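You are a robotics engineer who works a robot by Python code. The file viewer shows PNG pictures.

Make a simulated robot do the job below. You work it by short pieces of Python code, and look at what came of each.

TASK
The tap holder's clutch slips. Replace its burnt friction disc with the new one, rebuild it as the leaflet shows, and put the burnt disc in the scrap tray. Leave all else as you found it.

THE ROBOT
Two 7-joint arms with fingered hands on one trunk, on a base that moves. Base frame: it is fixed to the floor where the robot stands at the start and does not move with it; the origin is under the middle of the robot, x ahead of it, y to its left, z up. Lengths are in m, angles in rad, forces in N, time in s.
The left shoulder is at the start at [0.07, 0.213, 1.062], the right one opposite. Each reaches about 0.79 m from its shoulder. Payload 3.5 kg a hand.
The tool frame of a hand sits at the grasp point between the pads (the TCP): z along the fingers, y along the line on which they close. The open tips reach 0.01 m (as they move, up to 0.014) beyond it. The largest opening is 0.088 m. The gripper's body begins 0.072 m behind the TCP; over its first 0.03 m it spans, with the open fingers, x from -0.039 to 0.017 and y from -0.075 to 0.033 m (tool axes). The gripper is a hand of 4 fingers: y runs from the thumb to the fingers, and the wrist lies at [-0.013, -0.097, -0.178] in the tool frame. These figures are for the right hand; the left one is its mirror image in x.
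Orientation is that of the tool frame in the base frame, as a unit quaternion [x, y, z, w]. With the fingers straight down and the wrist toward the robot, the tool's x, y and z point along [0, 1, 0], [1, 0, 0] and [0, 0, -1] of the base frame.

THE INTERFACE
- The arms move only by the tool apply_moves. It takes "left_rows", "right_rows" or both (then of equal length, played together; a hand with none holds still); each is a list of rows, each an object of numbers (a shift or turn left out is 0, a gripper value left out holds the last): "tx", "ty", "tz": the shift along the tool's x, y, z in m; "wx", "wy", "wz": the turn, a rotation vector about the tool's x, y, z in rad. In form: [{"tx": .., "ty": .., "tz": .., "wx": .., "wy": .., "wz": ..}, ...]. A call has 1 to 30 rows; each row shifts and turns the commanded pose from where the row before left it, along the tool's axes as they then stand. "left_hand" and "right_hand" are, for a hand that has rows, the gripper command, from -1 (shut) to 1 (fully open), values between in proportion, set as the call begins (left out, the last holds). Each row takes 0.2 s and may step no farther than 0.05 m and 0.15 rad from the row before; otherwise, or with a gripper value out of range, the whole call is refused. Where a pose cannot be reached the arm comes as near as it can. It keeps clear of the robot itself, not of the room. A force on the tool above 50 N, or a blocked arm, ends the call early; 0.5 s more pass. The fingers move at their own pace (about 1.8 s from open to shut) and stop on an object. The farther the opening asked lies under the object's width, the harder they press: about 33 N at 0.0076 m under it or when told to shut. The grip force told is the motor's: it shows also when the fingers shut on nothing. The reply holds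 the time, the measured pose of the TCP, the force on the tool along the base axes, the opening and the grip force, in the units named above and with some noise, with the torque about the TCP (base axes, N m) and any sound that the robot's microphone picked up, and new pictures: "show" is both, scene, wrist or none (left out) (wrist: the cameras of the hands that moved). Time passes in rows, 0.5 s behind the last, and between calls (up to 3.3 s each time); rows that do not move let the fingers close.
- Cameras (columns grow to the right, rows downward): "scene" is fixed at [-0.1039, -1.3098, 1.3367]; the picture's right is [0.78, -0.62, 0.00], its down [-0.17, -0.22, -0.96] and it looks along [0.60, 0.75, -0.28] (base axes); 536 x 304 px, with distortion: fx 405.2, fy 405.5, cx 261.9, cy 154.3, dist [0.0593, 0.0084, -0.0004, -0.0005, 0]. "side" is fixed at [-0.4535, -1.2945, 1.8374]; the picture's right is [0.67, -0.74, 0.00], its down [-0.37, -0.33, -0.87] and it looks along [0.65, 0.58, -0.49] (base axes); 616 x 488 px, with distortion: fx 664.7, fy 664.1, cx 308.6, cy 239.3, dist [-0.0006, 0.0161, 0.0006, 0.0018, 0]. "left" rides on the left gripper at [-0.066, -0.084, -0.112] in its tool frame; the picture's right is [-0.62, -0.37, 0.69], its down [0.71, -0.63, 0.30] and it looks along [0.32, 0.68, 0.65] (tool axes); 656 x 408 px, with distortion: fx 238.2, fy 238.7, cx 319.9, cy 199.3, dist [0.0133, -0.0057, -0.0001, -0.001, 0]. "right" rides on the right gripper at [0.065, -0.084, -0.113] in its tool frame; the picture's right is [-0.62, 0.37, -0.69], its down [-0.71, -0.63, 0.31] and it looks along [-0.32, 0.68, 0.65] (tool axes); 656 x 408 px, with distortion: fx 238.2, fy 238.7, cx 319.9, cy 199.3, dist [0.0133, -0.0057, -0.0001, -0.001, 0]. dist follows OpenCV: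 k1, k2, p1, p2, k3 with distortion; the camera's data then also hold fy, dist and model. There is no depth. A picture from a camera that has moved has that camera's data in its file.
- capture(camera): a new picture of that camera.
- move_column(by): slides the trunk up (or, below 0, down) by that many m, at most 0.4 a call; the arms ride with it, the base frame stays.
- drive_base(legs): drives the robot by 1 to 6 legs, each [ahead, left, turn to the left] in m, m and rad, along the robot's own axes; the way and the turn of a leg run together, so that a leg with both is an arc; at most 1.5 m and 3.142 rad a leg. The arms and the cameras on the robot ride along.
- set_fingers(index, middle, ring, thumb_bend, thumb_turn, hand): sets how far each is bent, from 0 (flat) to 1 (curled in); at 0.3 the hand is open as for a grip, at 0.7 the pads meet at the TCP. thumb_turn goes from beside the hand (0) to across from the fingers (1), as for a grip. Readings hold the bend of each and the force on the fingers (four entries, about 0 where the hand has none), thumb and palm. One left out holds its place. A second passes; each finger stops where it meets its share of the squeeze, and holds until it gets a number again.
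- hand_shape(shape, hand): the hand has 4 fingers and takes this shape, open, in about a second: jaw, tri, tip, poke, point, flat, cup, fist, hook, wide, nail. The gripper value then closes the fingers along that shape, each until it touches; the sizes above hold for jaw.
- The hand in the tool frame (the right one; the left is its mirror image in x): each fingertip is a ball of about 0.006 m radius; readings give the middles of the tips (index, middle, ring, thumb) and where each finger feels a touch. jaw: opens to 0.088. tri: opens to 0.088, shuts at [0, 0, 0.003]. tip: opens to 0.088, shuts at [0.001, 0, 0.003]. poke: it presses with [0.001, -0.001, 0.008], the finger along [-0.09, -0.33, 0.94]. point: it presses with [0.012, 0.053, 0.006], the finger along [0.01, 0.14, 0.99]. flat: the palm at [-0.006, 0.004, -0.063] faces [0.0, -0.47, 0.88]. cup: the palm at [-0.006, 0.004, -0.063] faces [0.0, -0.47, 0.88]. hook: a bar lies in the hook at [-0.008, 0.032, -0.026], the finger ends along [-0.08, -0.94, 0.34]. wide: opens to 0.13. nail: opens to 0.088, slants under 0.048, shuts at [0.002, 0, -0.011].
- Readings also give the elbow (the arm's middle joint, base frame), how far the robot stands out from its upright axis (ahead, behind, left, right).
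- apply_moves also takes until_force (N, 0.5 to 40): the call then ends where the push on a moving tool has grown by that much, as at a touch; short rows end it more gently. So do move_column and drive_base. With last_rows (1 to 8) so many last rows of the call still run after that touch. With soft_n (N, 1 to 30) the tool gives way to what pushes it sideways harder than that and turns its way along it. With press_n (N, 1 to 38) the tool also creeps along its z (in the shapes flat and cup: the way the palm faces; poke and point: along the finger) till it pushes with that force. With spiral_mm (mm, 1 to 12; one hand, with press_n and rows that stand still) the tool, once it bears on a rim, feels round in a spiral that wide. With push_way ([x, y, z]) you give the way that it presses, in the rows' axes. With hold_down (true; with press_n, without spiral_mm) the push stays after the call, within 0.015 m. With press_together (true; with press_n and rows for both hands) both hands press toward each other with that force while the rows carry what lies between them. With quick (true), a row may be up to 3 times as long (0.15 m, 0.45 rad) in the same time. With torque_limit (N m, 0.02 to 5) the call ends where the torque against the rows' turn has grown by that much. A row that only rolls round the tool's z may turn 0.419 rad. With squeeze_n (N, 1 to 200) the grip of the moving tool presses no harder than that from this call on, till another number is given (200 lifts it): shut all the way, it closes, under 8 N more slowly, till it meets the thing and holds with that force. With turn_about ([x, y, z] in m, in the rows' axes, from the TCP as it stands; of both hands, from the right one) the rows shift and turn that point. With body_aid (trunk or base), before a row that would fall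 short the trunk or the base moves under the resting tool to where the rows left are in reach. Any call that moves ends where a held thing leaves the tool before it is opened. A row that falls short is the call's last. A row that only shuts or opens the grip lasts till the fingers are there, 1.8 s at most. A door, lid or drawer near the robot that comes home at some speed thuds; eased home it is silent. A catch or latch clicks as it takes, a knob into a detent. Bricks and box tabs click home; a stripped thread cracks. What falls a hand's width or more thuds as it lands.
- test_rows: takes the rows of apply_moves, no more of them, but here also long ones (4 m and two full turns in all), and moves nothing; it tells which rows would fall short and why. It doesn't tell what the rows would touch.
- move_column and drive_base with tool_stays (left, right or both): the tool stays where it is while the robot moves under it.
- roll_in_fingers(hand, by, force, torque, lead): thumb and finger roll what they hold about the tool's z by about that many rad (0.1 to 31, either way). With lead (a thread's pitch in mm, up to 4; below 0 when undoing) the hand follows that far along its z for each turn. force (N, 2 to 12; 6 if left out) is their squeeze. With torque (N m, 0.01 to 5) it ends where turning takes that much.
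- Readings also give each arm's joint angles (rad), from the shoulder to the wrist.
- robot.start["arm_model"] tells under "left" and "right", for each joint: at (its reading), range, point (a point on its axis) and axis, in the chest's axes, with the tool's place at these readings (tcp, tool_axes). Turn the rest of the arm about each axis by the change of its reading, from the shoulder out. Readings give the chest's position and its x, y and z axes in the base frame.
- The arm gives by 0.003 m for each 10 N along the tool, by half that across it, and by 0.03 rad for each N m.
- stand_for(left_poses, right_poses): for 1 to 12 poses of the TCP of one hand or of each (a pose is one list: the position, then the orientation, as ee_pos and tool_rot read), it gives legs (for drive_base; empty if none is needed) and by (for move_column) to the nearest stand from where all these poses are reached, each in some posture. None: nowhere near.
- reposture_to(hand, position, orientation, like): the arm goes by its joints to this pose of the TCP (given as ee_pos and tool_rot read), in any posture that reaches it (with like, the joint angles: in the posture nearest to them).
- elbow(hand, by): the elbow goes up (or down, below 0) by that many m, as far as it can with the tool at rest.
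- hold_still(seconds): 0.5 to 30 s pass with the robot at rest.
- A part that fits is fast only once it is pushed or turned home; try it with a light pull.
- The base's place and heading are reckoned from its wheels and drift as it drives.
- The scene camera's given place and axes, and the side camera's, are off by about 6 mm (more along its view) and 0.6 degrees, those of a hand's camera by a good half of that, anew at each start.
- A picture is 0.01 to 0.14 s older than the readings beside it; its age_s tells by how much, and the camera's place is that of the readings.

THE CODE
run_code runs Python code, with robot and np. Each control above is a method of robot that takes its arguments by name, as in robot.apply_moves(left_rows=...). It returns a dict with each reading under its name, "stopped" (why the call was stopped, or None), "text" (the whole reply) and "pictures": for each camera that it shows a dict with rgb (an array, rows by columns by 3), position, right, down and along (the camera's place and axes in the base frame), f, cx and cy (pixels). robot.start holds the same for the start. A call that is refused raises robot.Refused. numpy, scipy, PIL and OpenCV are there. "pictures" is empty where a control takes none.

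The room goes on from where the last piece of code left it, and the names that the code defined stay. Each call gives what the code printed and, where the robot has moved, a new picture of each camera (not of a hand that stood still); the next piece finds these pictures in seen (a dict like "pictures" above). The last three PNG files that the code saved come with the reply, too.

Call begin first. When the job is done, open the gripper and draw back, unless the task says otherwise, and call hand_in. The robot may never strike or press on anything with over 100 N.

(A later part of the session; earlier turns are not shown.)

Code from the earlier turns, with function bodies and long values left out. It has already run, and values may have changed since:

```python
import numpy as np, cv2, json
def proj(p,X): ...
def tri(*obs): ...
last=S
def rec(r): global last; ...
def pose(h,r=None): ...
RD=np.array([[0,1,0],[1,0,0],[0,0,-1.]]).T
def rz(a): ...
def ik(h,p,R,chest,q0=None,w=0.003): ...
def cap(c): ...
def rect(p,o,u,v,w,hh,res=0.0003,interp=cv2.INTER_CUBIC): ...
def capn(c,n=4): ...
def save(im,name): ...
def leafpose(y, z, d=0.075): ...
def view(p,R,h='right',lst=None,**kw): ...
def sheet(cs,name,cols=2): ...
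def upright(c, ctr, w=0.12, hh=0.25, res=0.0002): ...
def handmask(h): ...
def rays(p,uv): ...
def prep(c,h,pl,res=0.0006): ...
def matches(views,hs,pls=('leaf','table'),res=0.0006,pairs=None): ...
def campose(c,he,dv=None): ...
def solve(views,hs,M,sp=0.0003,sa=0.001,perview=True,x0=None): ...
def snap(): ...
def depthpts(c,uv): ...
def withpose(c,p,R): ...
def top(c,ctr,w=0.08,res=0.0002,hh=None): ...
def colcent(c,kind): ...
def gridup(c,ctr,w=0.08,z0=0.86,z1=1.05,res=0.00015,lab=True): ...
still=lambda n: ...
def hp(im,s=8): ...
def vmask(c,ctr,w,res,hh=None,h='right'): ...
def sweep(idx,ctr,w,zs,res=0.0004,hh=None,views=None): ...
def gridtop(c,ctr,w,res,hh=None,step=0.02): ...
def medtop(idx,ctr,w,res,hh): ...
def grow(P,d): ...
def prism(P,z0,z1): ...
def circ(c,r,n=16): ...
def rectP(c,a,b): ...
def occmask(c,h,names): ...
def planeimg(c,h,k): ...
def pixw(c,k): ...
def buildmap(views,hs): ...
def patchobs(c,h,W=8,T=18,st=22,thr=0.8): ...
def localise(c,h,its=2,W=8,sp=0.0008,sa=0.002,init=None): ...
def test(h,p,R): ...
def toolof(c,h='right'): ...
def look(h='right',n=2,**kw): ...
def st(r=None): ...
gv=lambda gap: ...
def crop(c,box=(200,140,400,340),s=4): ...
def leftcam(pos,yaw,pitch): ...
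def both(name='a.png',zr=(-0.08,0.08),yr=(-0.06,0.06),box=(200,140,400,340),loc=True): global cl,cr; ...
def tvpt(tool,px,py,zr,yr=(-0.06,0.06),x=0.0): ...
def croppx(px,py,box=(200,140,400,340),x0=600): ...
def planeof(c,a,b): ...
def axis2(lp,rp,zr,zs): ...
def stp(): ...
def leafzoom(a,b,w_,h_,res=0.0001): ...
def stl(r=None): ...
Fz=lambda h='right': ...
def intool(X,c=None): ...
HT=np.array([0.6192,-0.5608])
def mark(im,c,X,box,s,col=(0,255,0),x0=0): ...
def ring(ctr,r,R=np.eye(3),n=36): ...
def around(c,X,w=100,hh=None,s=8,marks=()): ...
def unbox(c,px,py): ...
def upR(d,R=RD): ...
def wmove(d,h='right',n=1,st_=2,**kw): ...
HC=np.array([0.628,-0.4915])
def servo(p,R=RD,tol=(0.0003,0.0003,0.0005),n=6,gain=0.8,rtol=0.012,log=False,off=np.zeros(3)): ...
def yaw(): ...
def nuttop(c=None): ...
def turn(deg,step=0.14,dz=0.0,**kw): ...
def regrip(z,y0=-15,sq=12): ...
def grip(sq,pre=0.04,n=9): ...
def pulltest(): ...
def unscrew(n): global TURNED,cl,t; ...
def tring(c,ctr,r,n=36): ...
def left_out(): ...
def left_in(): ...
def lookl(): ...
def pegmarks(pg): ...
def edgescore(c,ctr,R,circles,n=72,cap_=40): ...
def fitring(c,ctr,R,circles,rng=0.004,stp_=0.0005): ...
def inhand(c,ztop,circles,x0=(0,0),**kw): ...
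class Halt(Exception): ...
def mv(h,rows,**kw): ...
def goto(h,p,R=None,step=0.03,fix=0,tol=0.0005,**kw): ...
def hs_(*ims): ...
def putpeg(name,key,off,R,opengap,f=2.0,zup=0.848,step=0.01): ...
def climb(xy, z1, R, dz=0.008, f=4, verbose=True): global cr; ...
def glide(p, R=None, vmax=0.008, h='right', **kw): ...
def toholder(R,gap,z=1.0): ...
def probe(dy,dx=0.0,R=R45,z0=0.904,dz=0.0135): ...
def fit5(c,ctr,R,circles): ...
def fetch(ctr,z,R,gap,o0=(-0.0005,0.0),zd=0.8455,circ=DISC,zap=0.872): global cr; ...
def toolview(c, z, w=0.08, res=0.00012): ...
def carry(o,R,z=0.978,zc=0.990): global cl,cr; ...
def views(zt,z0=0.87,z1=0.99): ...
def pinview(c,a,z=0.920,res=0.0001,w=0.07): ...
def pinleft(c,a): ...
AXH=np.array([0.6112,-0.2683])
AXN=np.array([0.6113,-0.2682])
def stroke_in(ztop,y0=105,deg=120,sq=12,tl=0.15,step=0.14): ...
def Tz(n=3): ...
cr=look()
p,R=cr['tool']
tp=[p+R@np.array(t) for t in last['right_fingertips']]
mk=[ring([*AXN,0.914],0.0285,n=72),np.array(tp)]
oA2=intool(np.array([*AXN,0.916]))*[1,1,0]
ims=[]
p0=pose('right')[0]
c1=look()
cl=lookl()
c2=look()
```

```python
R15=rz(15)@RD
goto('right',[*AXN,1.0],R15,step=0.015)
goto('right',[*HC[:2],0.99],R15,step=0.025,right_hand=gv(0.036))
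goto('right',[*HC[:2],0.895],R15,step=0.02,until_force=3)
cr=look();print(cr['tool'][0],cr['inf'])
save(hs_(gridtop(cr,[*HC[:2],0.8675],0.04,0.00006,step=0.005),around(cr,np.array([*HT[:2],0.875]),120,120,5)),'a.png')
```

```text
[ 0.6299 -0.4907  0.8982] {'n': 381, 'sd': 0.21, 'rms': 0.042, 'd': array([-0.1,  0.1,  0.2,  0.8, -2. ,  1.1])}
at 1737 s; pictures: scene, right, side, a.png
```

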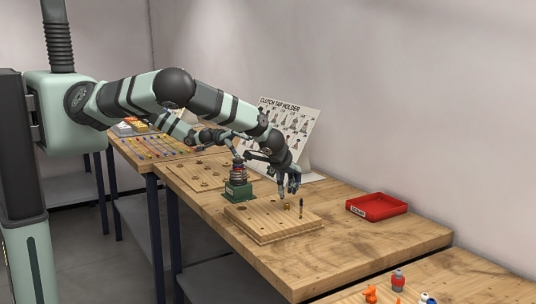

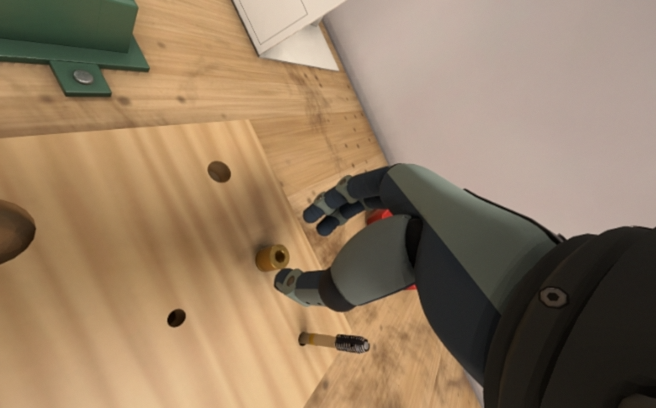

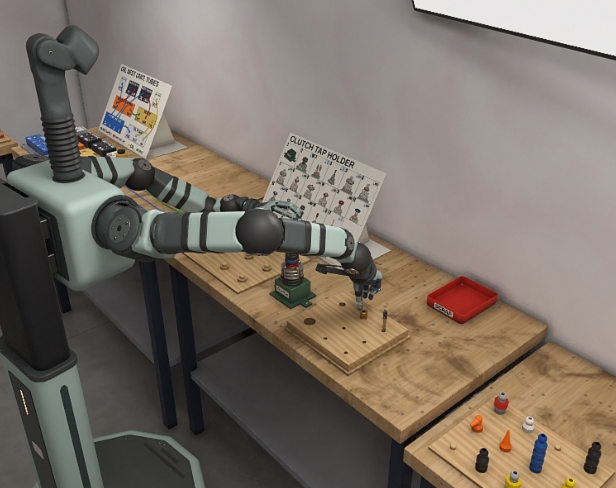

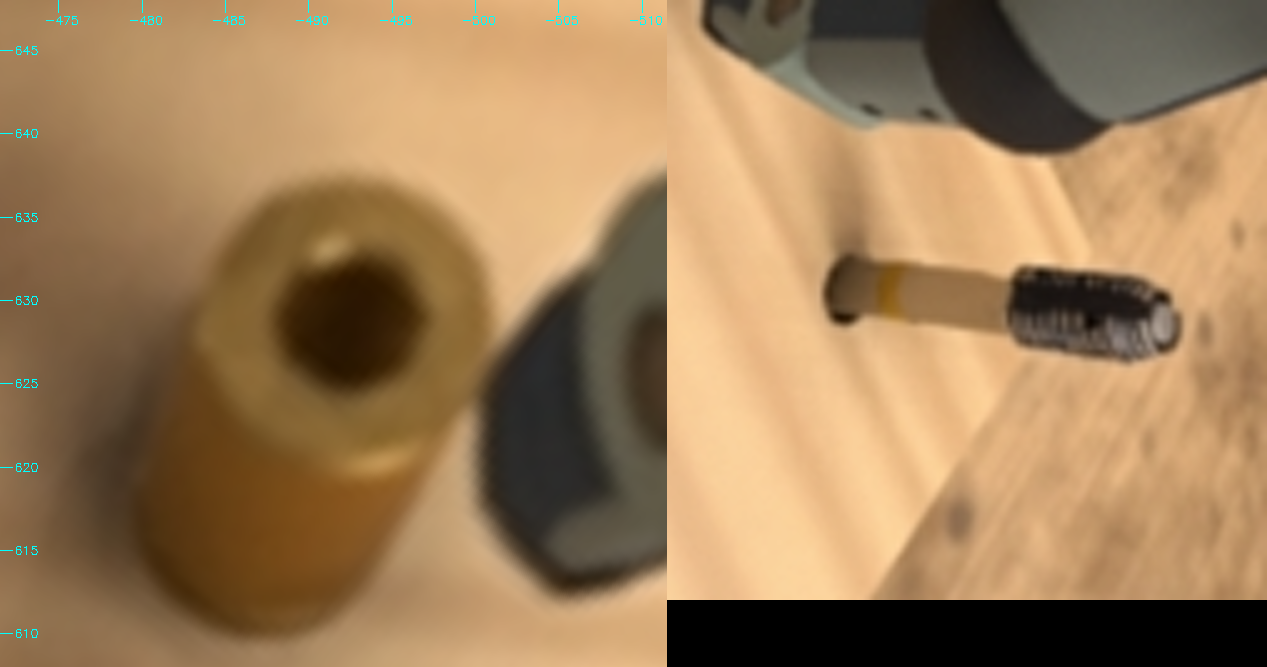

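```python
COL=[(0.0086,0),(0.0042,0)]
Xc=np.array([0.6287,-0.4923,0.8675])
tg=np.array([*Xc[:2],0.882])-R15@np.array([0,0.0003,0])
cr=servo(tg,R15,tol=(0.0006,0.0006,0.002),n=2)
ok=climb(tg[:2],0.8635,R15,dz=0.01,f=2);assert ok
cr=servo([*tg[:2],0.8625],R15,tol=(0.0005,0.0005,0.0006),n=3)
mv('right',still(8),right_hand=-1,squeeze_n=16);st()
cr=look();zt=intool(Xc,cr)[2];o,mk=inhand(cr,zt,COL,rng=0.002);print(o,cr['tool'][0])
im1=around(cr,cr['tool'][0],110,110,6,mk)
r=wmove([0,0,0.02],n=10,st_=3,until_force=8);st()
cr=look();o,mk=inhand(cr,zt,COL,x0=o[:2],rng=0.002);print(o,cr['tool'][0],yaw())
p,R=cr['tool'];save(hs_(im1,around(cr,p,110,110,6,mk+[ring(p+R@(o+[0,0,0.020]),0.0086),ring(p+R@(o+[0,0,0.032]),0.0055)])),'a.png')
```

```text
servo 2 err mm [ 0.21 -0.77 -0.23] mrad [-3. -1.  1.] sd 0.21
   at [ 628.2 -491.6  882.2] F [-0.18, 0.1, 0.25] gap 0.0347
   at [ 629.5 -490.5  870.8] F [-0.07, 0.12, -0.2] gap 0.0347
   at [ 628.7 -492.6  863.7] F [0.49, 0.08, -0.04] gap 0.0347
servo 3 err mm [ 0.13 -0.5   0.38] mrad [-4. -1.  1.] sd 0.2
pos [0.6287, -0.4919, 0.8616] F [-0.02, 0.34, -0.03] T [0.01, 0.0, 0.02] gap 0.0085 grip 10.6 ff [6.7, 5.1, 0.0, 0.1, 11.0, 0.0] tips [[7.9, 10.0, 3.5], [-7.1, 11.7, 3.3], [-0.1, -11.5, 2.3]] stop None [('right_touch', [[0.0061, 0.0068, 0.0039], [-0.0047, 0.0091, 0.0042], None, [-0.0001, -0.0069, 0.003]])]
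[-0.0008  0.0009 -0.0053] [ 0.6282 -0.4918  0.8622]
pos [0.6293, -0.4923, 0.8822] F [0.02, 0.16, -0.51] T [0.01, -0.03, 0.02] gap 0.0084 grip 13.2 ff [8.0, 5.0, 0.0, 0.0, 12.4, 0.0] tips [[6.2, 8.8, 4.4], [-8.5, 11.2, 2.9], [0.1, -11.7, 3.3]] stop None [('right_touch', [[0.006, 0.0068, 0.0037], [-0.0062, 0.0083, 0.0031], None, [0.0009, -0.0077, 0.0033]])]
[-0.0011  0.0006 -0.0053] [ 0.6289 -0.4928  0.8821] 14.953774543371885
at 1750 s; pictures: scene, right, side, a.png
```

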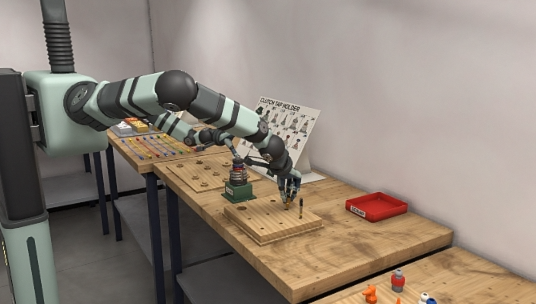

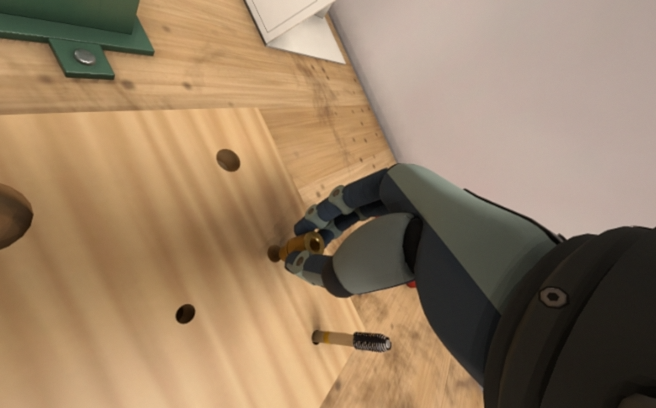

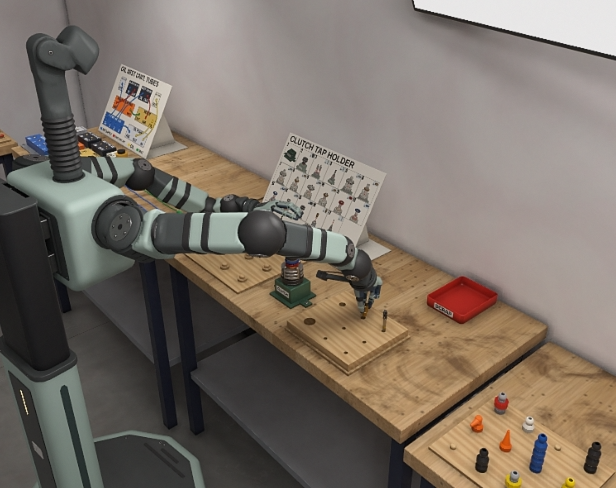

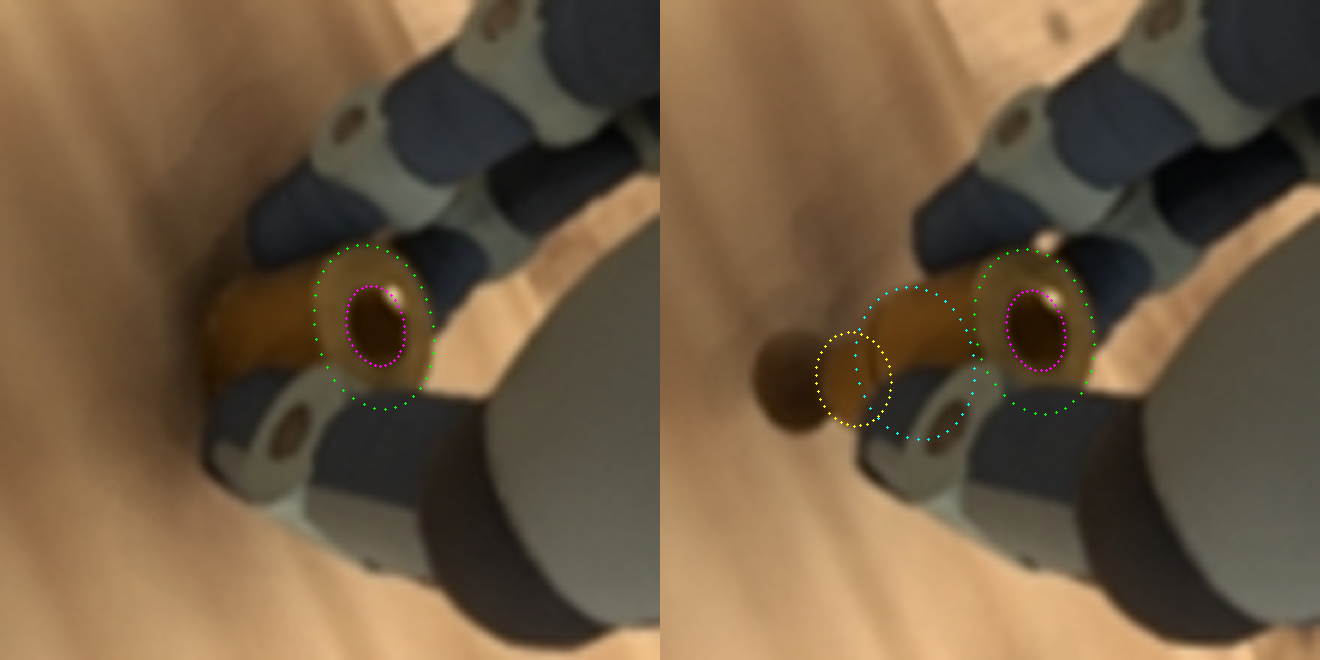

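```python
oC=o.copy();RP=rz(10)@RD
p0=pose('right')[0]
glide([p0[0],p0[1],1.008],None,vmax=0.015)
tg=np.array([*AXN,1.008])-RP@(oC*[1,1,0])
glide(tg,RP,vmax=0.015)
tg[2]=0.995
glide(tg,RP,vmax=0.004,until_force=2)
cr=servo(tg,RP,tol=(0.0003,0.0003,0.001),n=4,rtol=0.008);cl=lookl();st()
o,mk=inhand(cr,oC[2],COL,x0=oC[:2],rng=0.002);p,R=cr['tool'];print(o,p+R@o)
cs=fitring(cr,[*AXN,0.9523],np.eye(3),[(0.0168,0),(0.01025,0)],rng=0.002);print('nut',cs)
mk+=[ring(p+R@(o+[0,0,0.020]),0.0086),ring(p+R@(o+[0,0,0.032]),0.0055),ring([*AXN,0.964],0.00825)]
save(hs_(around(cr,p+[0,0,-0.015],110,110,7,mk),gridup(cl,AXN,0.05,0.945,1.01,0.00008)),'a.png')
```

```text
servo 1 err mm [-0.09 -0.21 -0.  ] mrad [ 5.  2. -0.] sd 0.25
pos [0.6114, -0.2669, 0.9952] F [-0.4, -0.17, -0.83] T [0.01, 0.02, 0.0] gap 0.0076 grip 12.3 ff [7.8, 6.9, 0.0, 0.1, 12.1, 0.0] tips [[7.9, 9.2, 4.1], [-7.3, 11.0, 3.3], [-0.5, -11.6, 3.0]] stop None [('right_touch', [[0.0064, 0.0059, 0.0037], [-0.0054, 0.0079, 0.0035], None, [0.0006, -0.0069, 0.003]])]
[-0.0007  0.0003 -0.0053] [ 0.611  -0.2676  1.0003]
nut [ 0.6101 -0.2675  0.9523]
at 1760 s; pictures: scene, right, side, a.png
```

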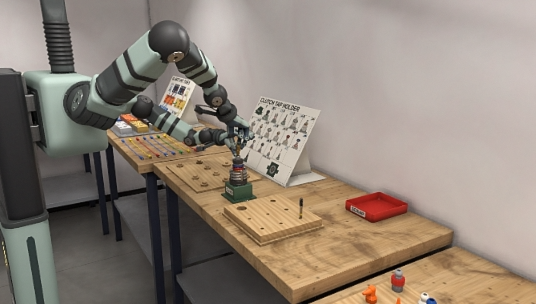

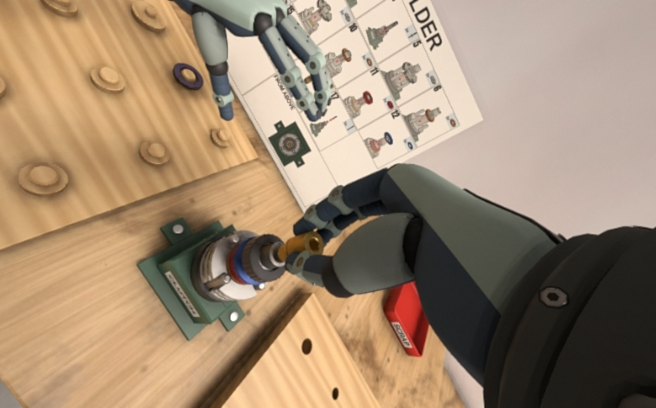

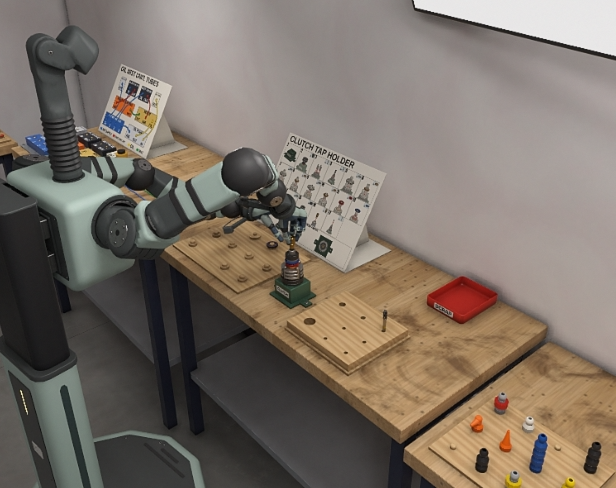

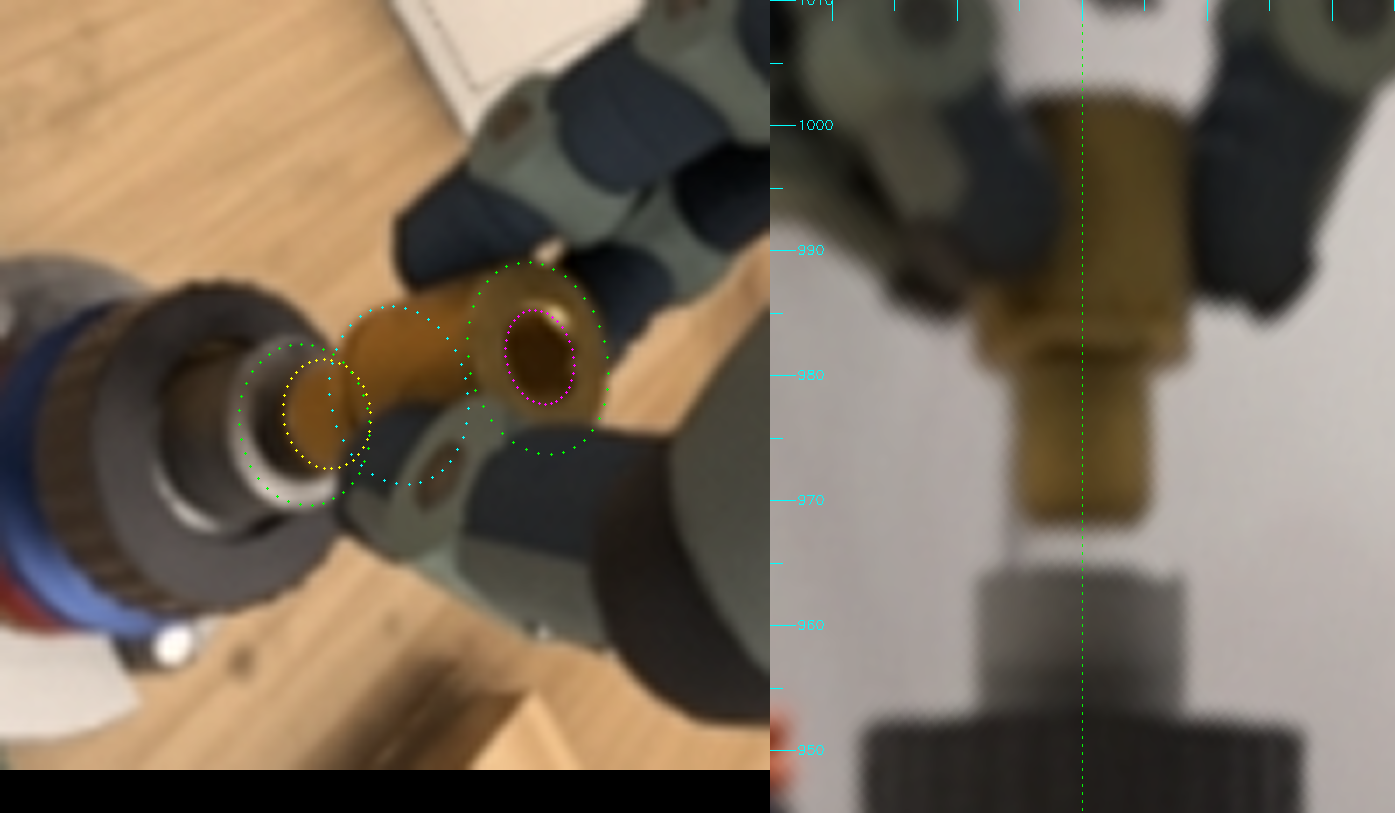

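```python
xy=cr['tool'][0][:2].copy()
ok=climb(xy,0.9865,RP,dz=0.003,f=3)
cl=lookl();st()
save(hs_(around(cr,cr['tool'][0]+[0,0,-0.015],110,110,7),gridup(cl,AXN,0.05,0.94,1.005,0.00008)),'a.png')
```

```text
at [ 610.6 -267.   995. ] F [-0.4, -0.17, -0.83] gap 0.0076
   at [ 610.6 -267.   991.4] F [-0.2, -0.07, -0.38] gap 0.0076
   at [ 610.2 -266.6  989.8] F [-0.18, -0.05, -0.32] gap 0.0076
   at [ 610.5 -267.2  986.1] F [0.59, 0.03, -0.5] gap 0.0084
pos [0.6105, -0.2664, 0.9862] F [0.59, 0.03, -0.5] T [0.01, 0.0, -0.01] gap 0.0084 grip 11.1 ff [6.8, 4.2, 0.0, 0.0, 10.9, 0.0] tips [[8.8, 9.6, 4.6], [-8.8, 11.1, 2.5], [-0.5, -11.6, 3.0]] stop None [('right_touch', [[0.0063, 0.0058, 0.0041], [-0.0054, 0.0071, 0.0029], None, [-0.0004, -0.0077, 0.0029]])]
at 1764 s; pictures: scene, right, side, a.png
```

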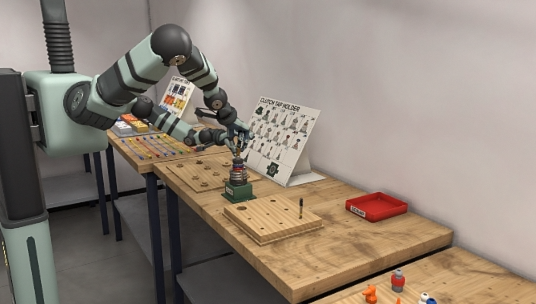

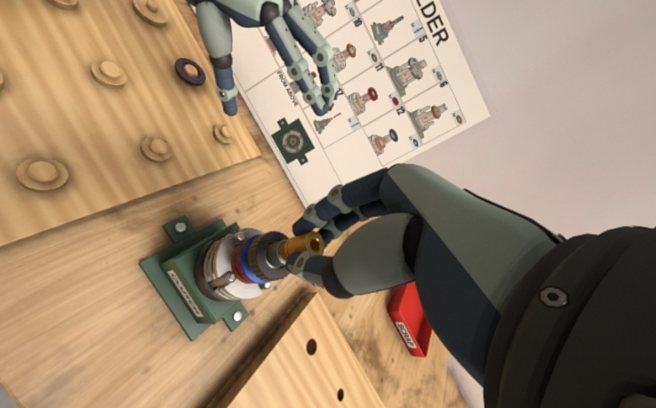

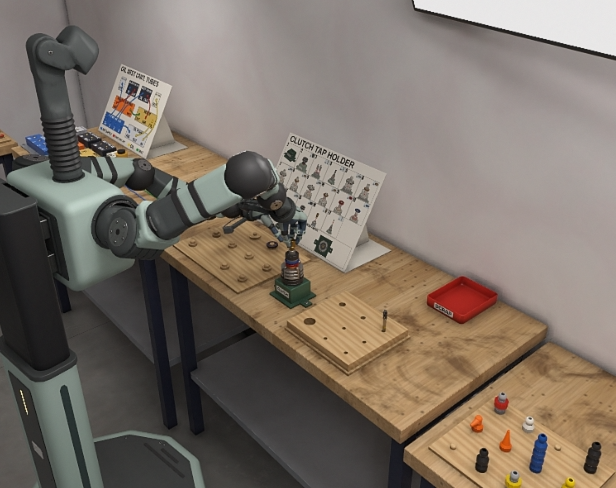

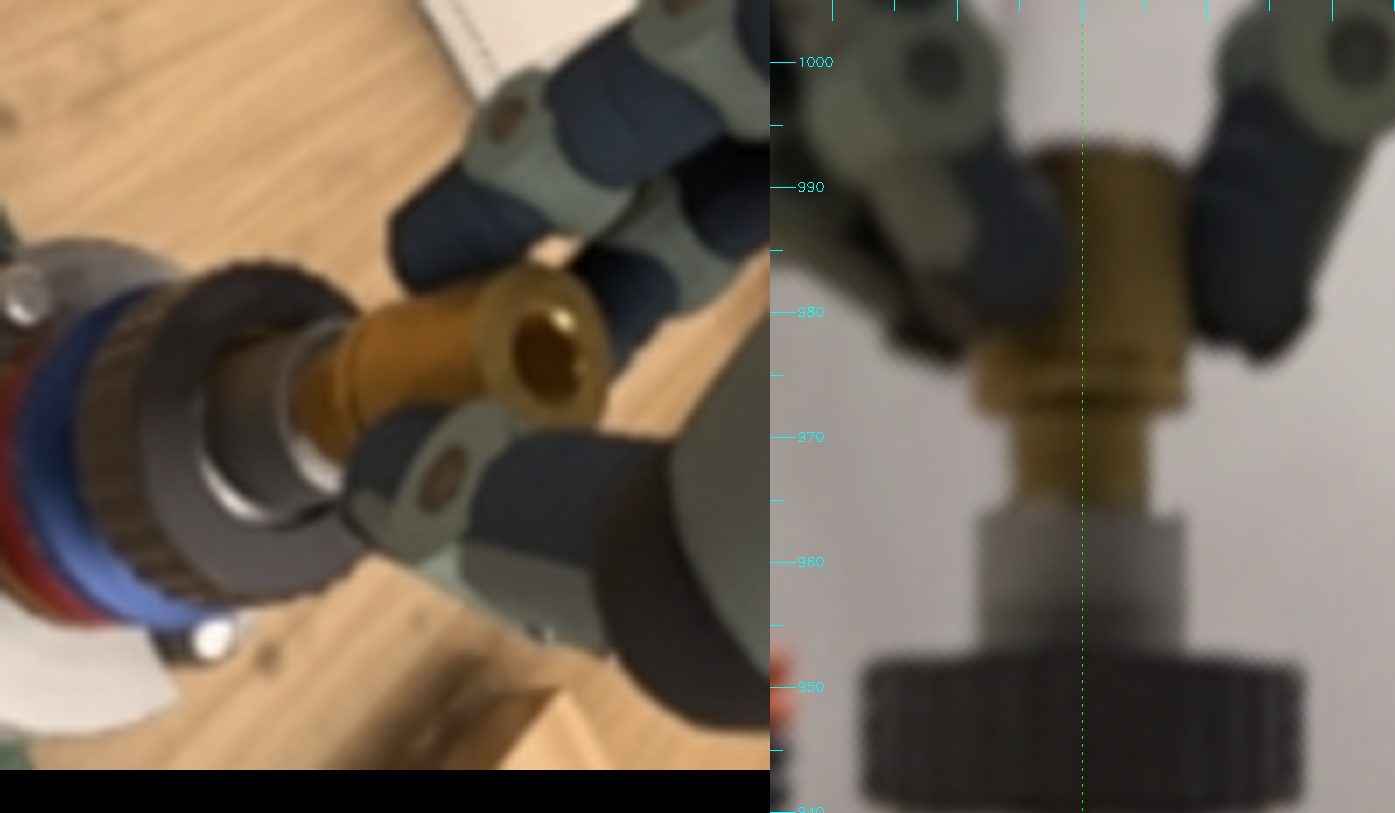

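```python
def snd(r=None):
    r=r or last
    return [l for l in r['text'].split('\n') if any(w in l.lower() for w in ('sound','heard','click','pop','thud','crack'))]
for k in range(8):
    r=wmove([0,0,-0.0015],n=3,st_=3,until_force=12)
    print(k,last['right_ee_pos'],last.get('right_mean force'),last['right_ft_force'],last['right_finger_gap'],snd(r),r['stopped'])
    if r['stopped'] or Fz()>13: break
cr=look();cl=lookl();st();print(cr['tool'][0])
save(hs_(around(cr,cr['tool'][0]+[0,0,-0.015],110,110,7),gridup(cl,AXN,0.05,0.94,1.005,0.00008)),'a.png')
```

```text
0 [0.6094, -0.2669, 0.984] [0.49, 0.17, -0.23] [0.8, 0.2, 0.5] 0.0081 [] None
1 [0.6109, -0.2669, 0.9842] [-0.46, 0.36, -0.4] [-0.1, 0.2, -1.2] 0.0079 [] None
2 [0.6103, -0.2661, 0.9798] [0.82, 0.7, 0.07] [0.3, 1.2, 0.2] 0.0075 [] None
3 [0.6108, -0.2669, 0.9797] [0.58, 0.63, -0.28] [0.6, 0.5, 0.8] 0.0075 [] None
4 [0.6103, -0.2668, 0.9794] [0.59, 0.62, -0.46] [0.1, 0.3, -0.7] 0.0075 [] None
HEARD snap
5 [0.6112, -0.2666, 0.9784] [0.37, -0.66, 3.36] [0.0, -1.7, 3.7] 0.0075 ['heard: snap'] None
6 [0.6113, -0.2666, 0.978] [0.18, -1.51, 5.52] [0.6, -0.9, 6.0] 0.0076 [] None
7 [0.6109, -0.2664, 0.978] [0.0, -0.87, 7.28] [-0.5, -0.7, 7.5] 0.0076 [] None
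pos [0.6109, -0.2664, 0.978] F [0.0, -0.87, 7.28] T [0.02, -0.03, -0.02] gap 0.0076 grip 16.3 ff [9.4, 10.2, 0.1, 0.1, 17.0, 0.0] tips [[8.2, 8.2, 4.1], [-7.4, 11.1, 2.7], [-0.4, -11.9, 2.8]] stop None [('right_touch', [[0.006, 0.0062, 0.0038], [-0.0039, 0.0068, 0.0053], None, [-0.0002, -0.0082, 0.0022]])]
[ 0.6108 -0.2665  0.9774]
at 1775 s; pictures: scene, right, side, a.png
```

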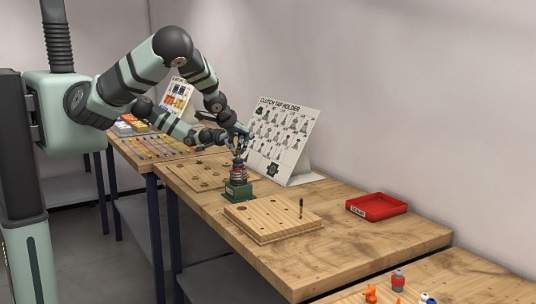

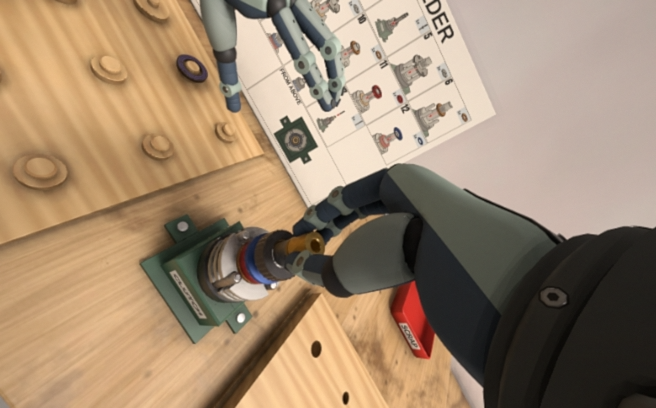

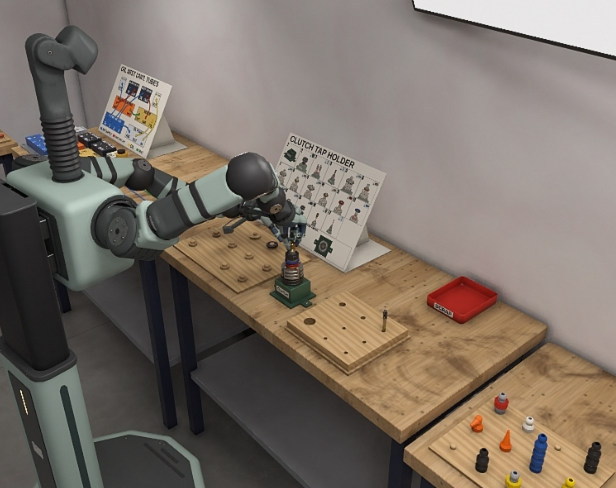

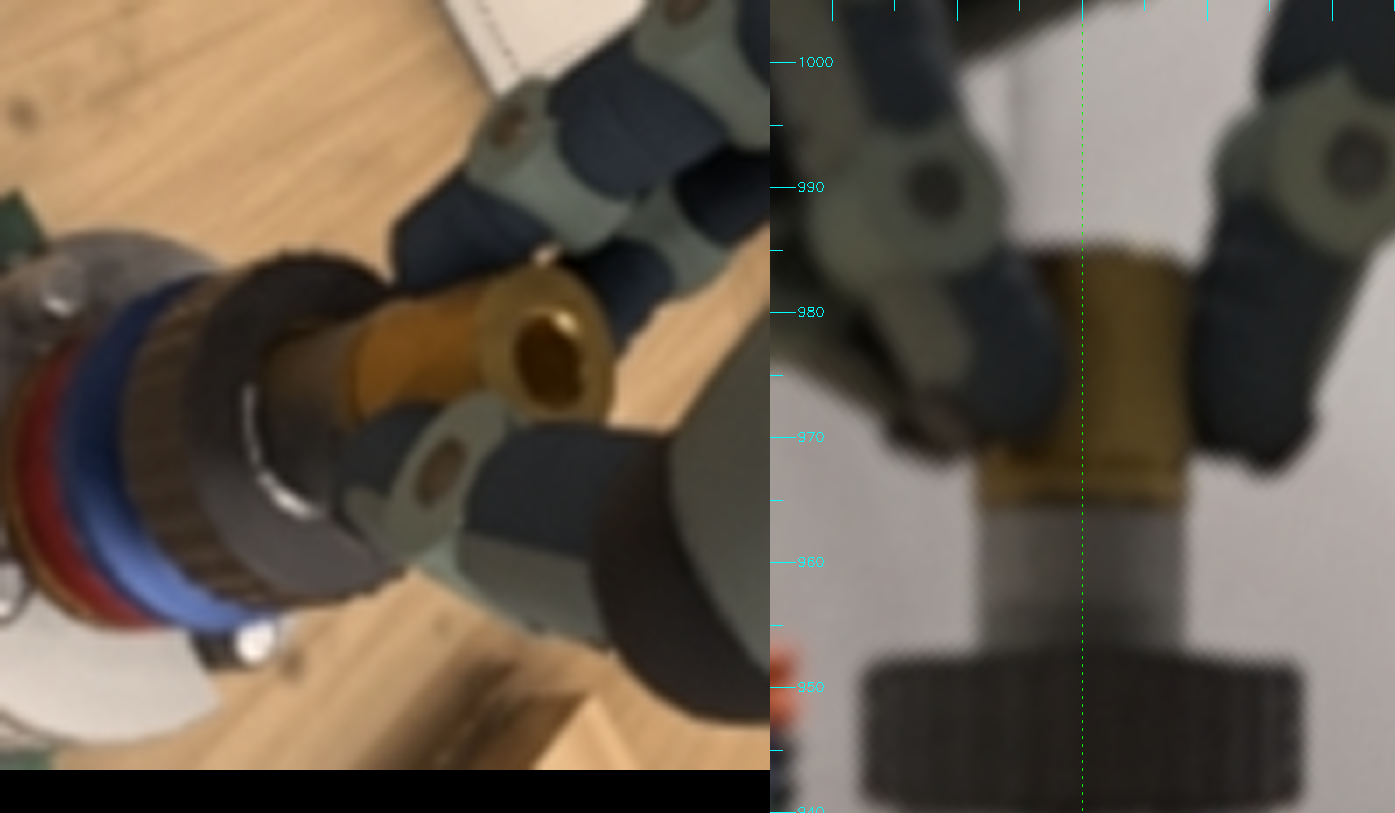

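```python
for k in range(10):
    r=wmove([0,0,0.001],n=2,st_=3)
    print(k,last['right_ee_pos'],last.get('right_mean force'),snd(r))
    if Fz()<-2.0 or last['right_ee_pos'][2]>0.9815: break
for k in range(4):
    r=wmove([0,0,-0.001],n=2,st_=3);print('back',last['right_ee_pos'],last.get('right_mean force'),snd(r))
    if Fz()>-0.3: break
mv('right',still(5),right_hand=gv(0.04));st()
p0=pose('right')[0];goto('right',[p0[0],p0[1],1.01],None,step=0.01)
cr=look();cl=lookl()
Xk=fitring(cr,[*AXN,0.984],np.eye(3),COL,rng=0.002);print(Xk)
save(hs_(around(cr,Xk,110,110,7,[ring(Xk,0.0086),ring(Xk,0.0042)]),gridup(cl,AXN,0.05,0.94,1.005,0.00008)),'a.png')
```

```text
0 [0.6108, -0.2664, 0.9781] [0.79, -0.47, 5.82] []
1 [0.6104, -0.2665, 0.9784] [2.27, 0.76, 2.31] []
2 [0.6097, -0.2661, 0.9778] [2.03, 0.87, 2.59] []
3 [0.61, -0.2661, 0.9779] [1.21, 0.77, 0.43] []
4 [0.6107, -0.2662, 0.9782] [0.23, 0.31, -1.47] []
5 [0.6107, -0.2662, 0.9783] [0.54, -0.2, -2.46] []
back [0.6107, -0.2661, 0.9783] [0.81, -0.26, -2.62] []
back [0.6107, -0.2661, 0.9782] [0.65, -0.87, -1.32] []
back [0.6107, -0.266, 0.9779] [1.04, -1.07, 2.03] []
pos [0.6099, -0.2659, 0.9778] F [0.4, -0.35, 0.67] T [0.01, 0.01, 0.03] gap 0.0394 grip 0.0 ff [0.0, 0.1, 0.0, 0.0, 0.0, 0.0] tips [[8.0, 24.9, 3.2], [-7.7, 25.9, 2.8], [-1.4, -27.0, 2.6]] stop None []
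[ 0.6104 -0.2675  0.984 ]
at 1789 s; pictures: scene, right, side, a.png
```

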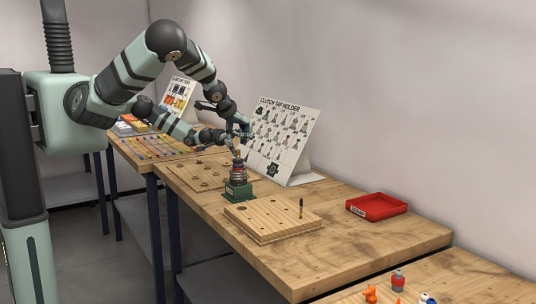

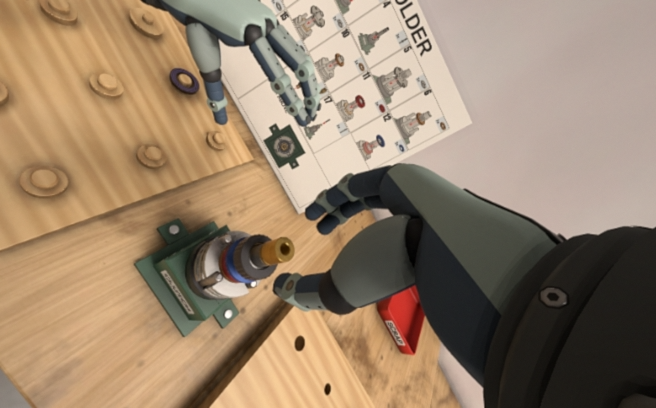

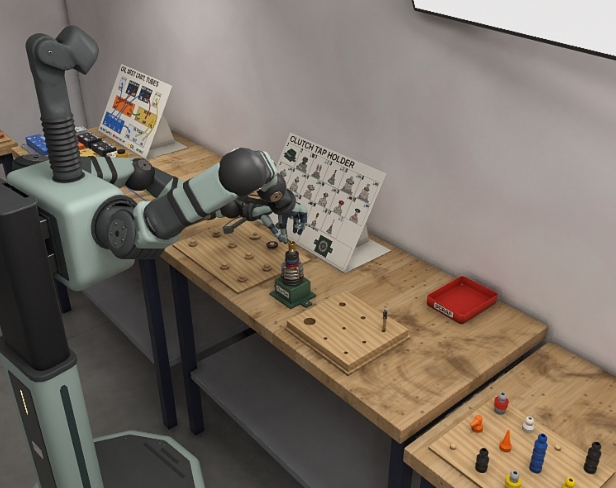

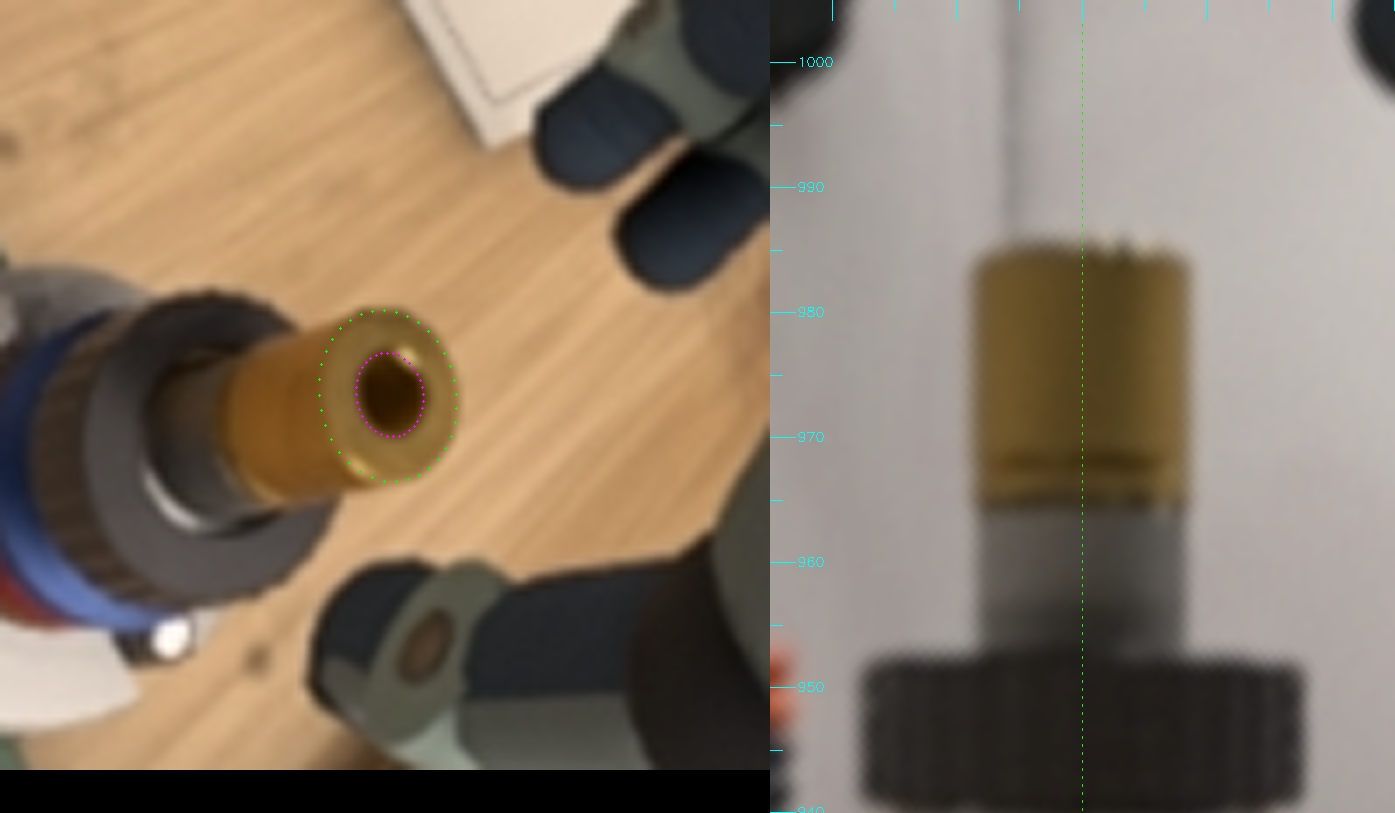

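```python
ck1=cr
goto('right',[*AXN,1.01],rz(85)@RD,step=0.01)
ck2=look();Xk2=fitring(ck2,[*AXN,0.984],np.eye(3),COL,rng=0.002);print(Xk2)
Xk3,res=tri((ck1,*proj(ck1,Xk)[0]),(ck2,*proj(ck2,Xk2)[0]));print(Xk3,res)
goto('right',[*AXN,1.02],R15,step=0.015)
rec(robot.hand_shape(shape='tip',hand='right'))
goto('right',[*HT[:2],1.0],R15,step=0.025,right_hand=gv(0.036))
goto('right',[*HT[:2],0.935],R15,step=0.02,until_force=3)
t1=look();print(t1['tool'][0],t1['inf'])
goto('right',[*HT[:2],0.935],rz(-40)@RD,step=0.02,until_force=3)
t2=look();print(t2['tool'][0],t2['inf'])
print(np.array(last['right_fingertips'])*1e3)
save(hs_(gridup(t1,HT,0.04,0.84,0.92,0.0001),gridup(t2,HT,0.04,0.84,0.92,0.0001)),'a.png')
print(t1['position'],t2['position'])
```

```text
[ 0.6108 -0.2681  0.984 ]
[ 0.611  -0.2678  0.9833] [array([ 0.1, -0.2]), array([-0.2, -0.1])]
[ 0.6206 -0.563   0.9348] {'n': 526, 'sd': 0.24, 'rms': 0.059, 'd': array([ 1. ,  0.3,  0.3,  0.9, -0.1, -0.4])}
[ 0.6183 -0.5613  0.9375] {'n': 263, 'sd': 0.41, 'rms': 0.117, 'd': array([-0.2,  0.1,  0. ,  0.8,  1.1,  0.1])}
[[ -0.1  24.1   4.2]
 [ -6.8  -3.2 -40.6]
 [-20.8  -6.  -46.1]
 [  0.2 -25.2   2.4]]
[ 0.5237 -0.52    1.0493] [ 0.5974 -0.4574  1.052 ]
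at 1804 s; pictures: scene, right, side, a.png
```

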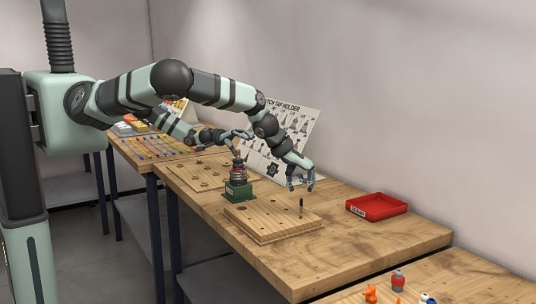

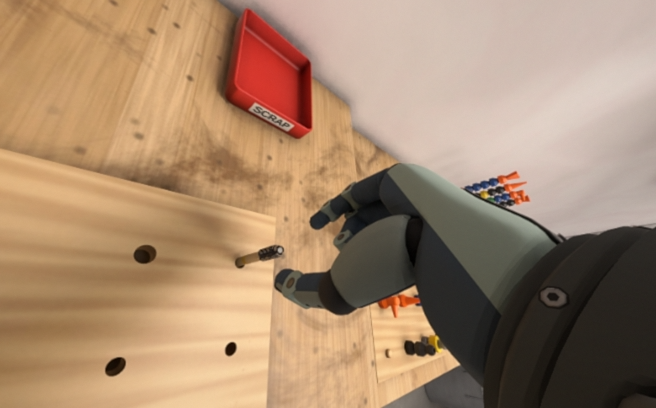

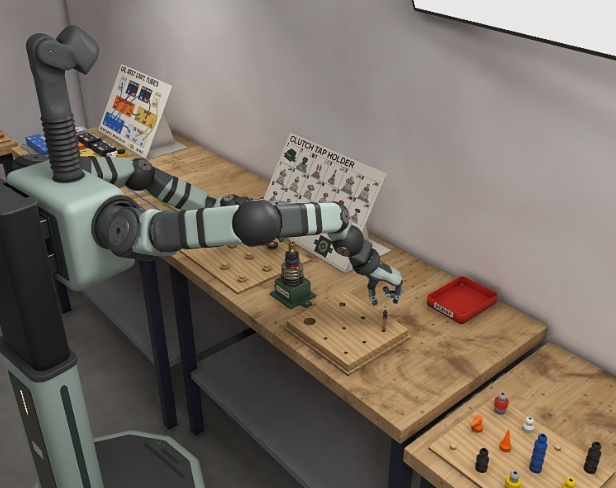

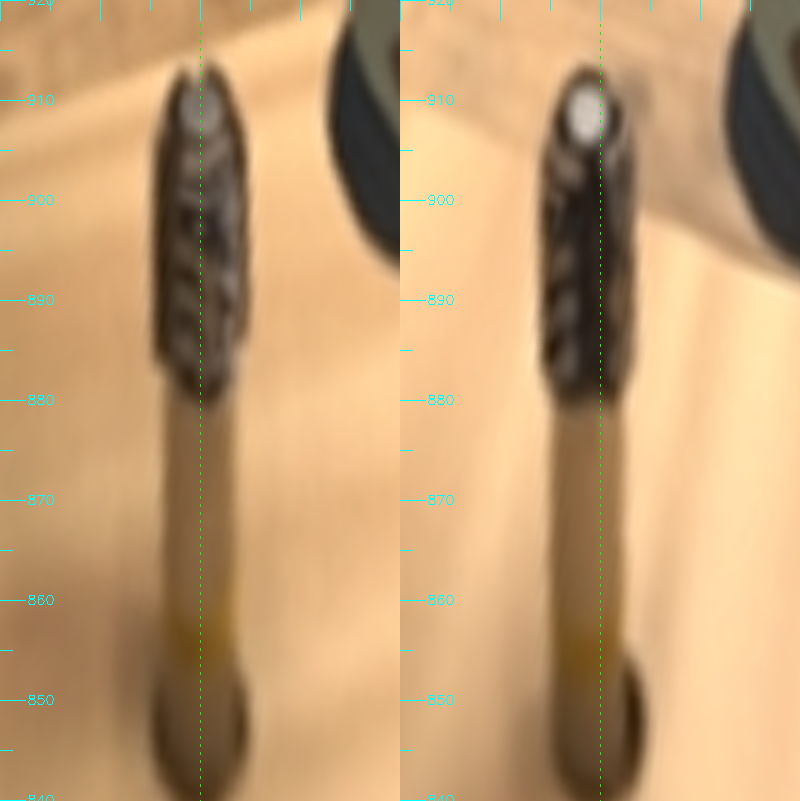

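```python
Xt=np.array([0.6206,-0.5615,0.9085])
tg=np.array([*Xt[:2],0.925])-R15@np.array([0.0003,-0.0003,0])
goto('right',tg+[0,0,0.008],R15,step=0.02)
cr=servo(tg,R15,tol=(0.0006,0.0006,0.002),n=2)
ok=climb(tg[:2],0.8985,R15,dz=0.01,f=2);assert ok
mv('right',still(4),right_hand=gv(0.018),squeeze_n=8)
cr=servo([*tg[:2],0.8975],R15,tol=(0.0003,0.0003,0.0008),n=5);st()
print(intool(Xt))
p,R=cr['tool'];tp=np.array([p+R@np.array(t) for t in last['right_fingertips']])[[0,3]]
save(hs_(around(cr,p+[0,0,-0.01],110,110,7,[tp,ring([*Xt[:2],0.894],0.0045),ring(Xt,0.002)]),gridup(cr,Xt,0.04,0.84,0.92,0.0001)),'a.png')
```

```text
servo 2 err mm [ 0.05  0.27 -0.35] mrad [-5.  0. -2.] sd 0.23
   at [ 620.9 -562.   925.4] F [-0.08, -0.08, 0.0] gap 0.0359
   at [ 620.2 -560.9  915. ] F [-0.41, -0.02, 0.26] gap 0.0359
   at [ 621.3 -561.6  905.3] F [-0.13, 0.21, 0.37] gap 0.0359
   at [ 620.6 -561.3  897.7] F [-0.32, 0.17, -0.13] gap 0.0359
servo 5 err mm [0.33 0.39 0.72] mrad [-4.  1. -2.] sd 0.21
pos [0.6205, -0.562, 0.8965] F [-0.32, 0.3, -0.19] T [-0.03, 0.01, 0.0] gap 0.0206 grip 0.0 ff [0.0, 0.0, 0.0, 0.0, 0.1, 0.0] tips [[1.2, 14.8, 3.0], [-6.8, -3.0, -38.4], [0.4, -15.3, 1.7]] stop None []
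[ 0.0006  0.0001 -0.0117]
at 1819 s; pictures: scene, right, side, a.png
```

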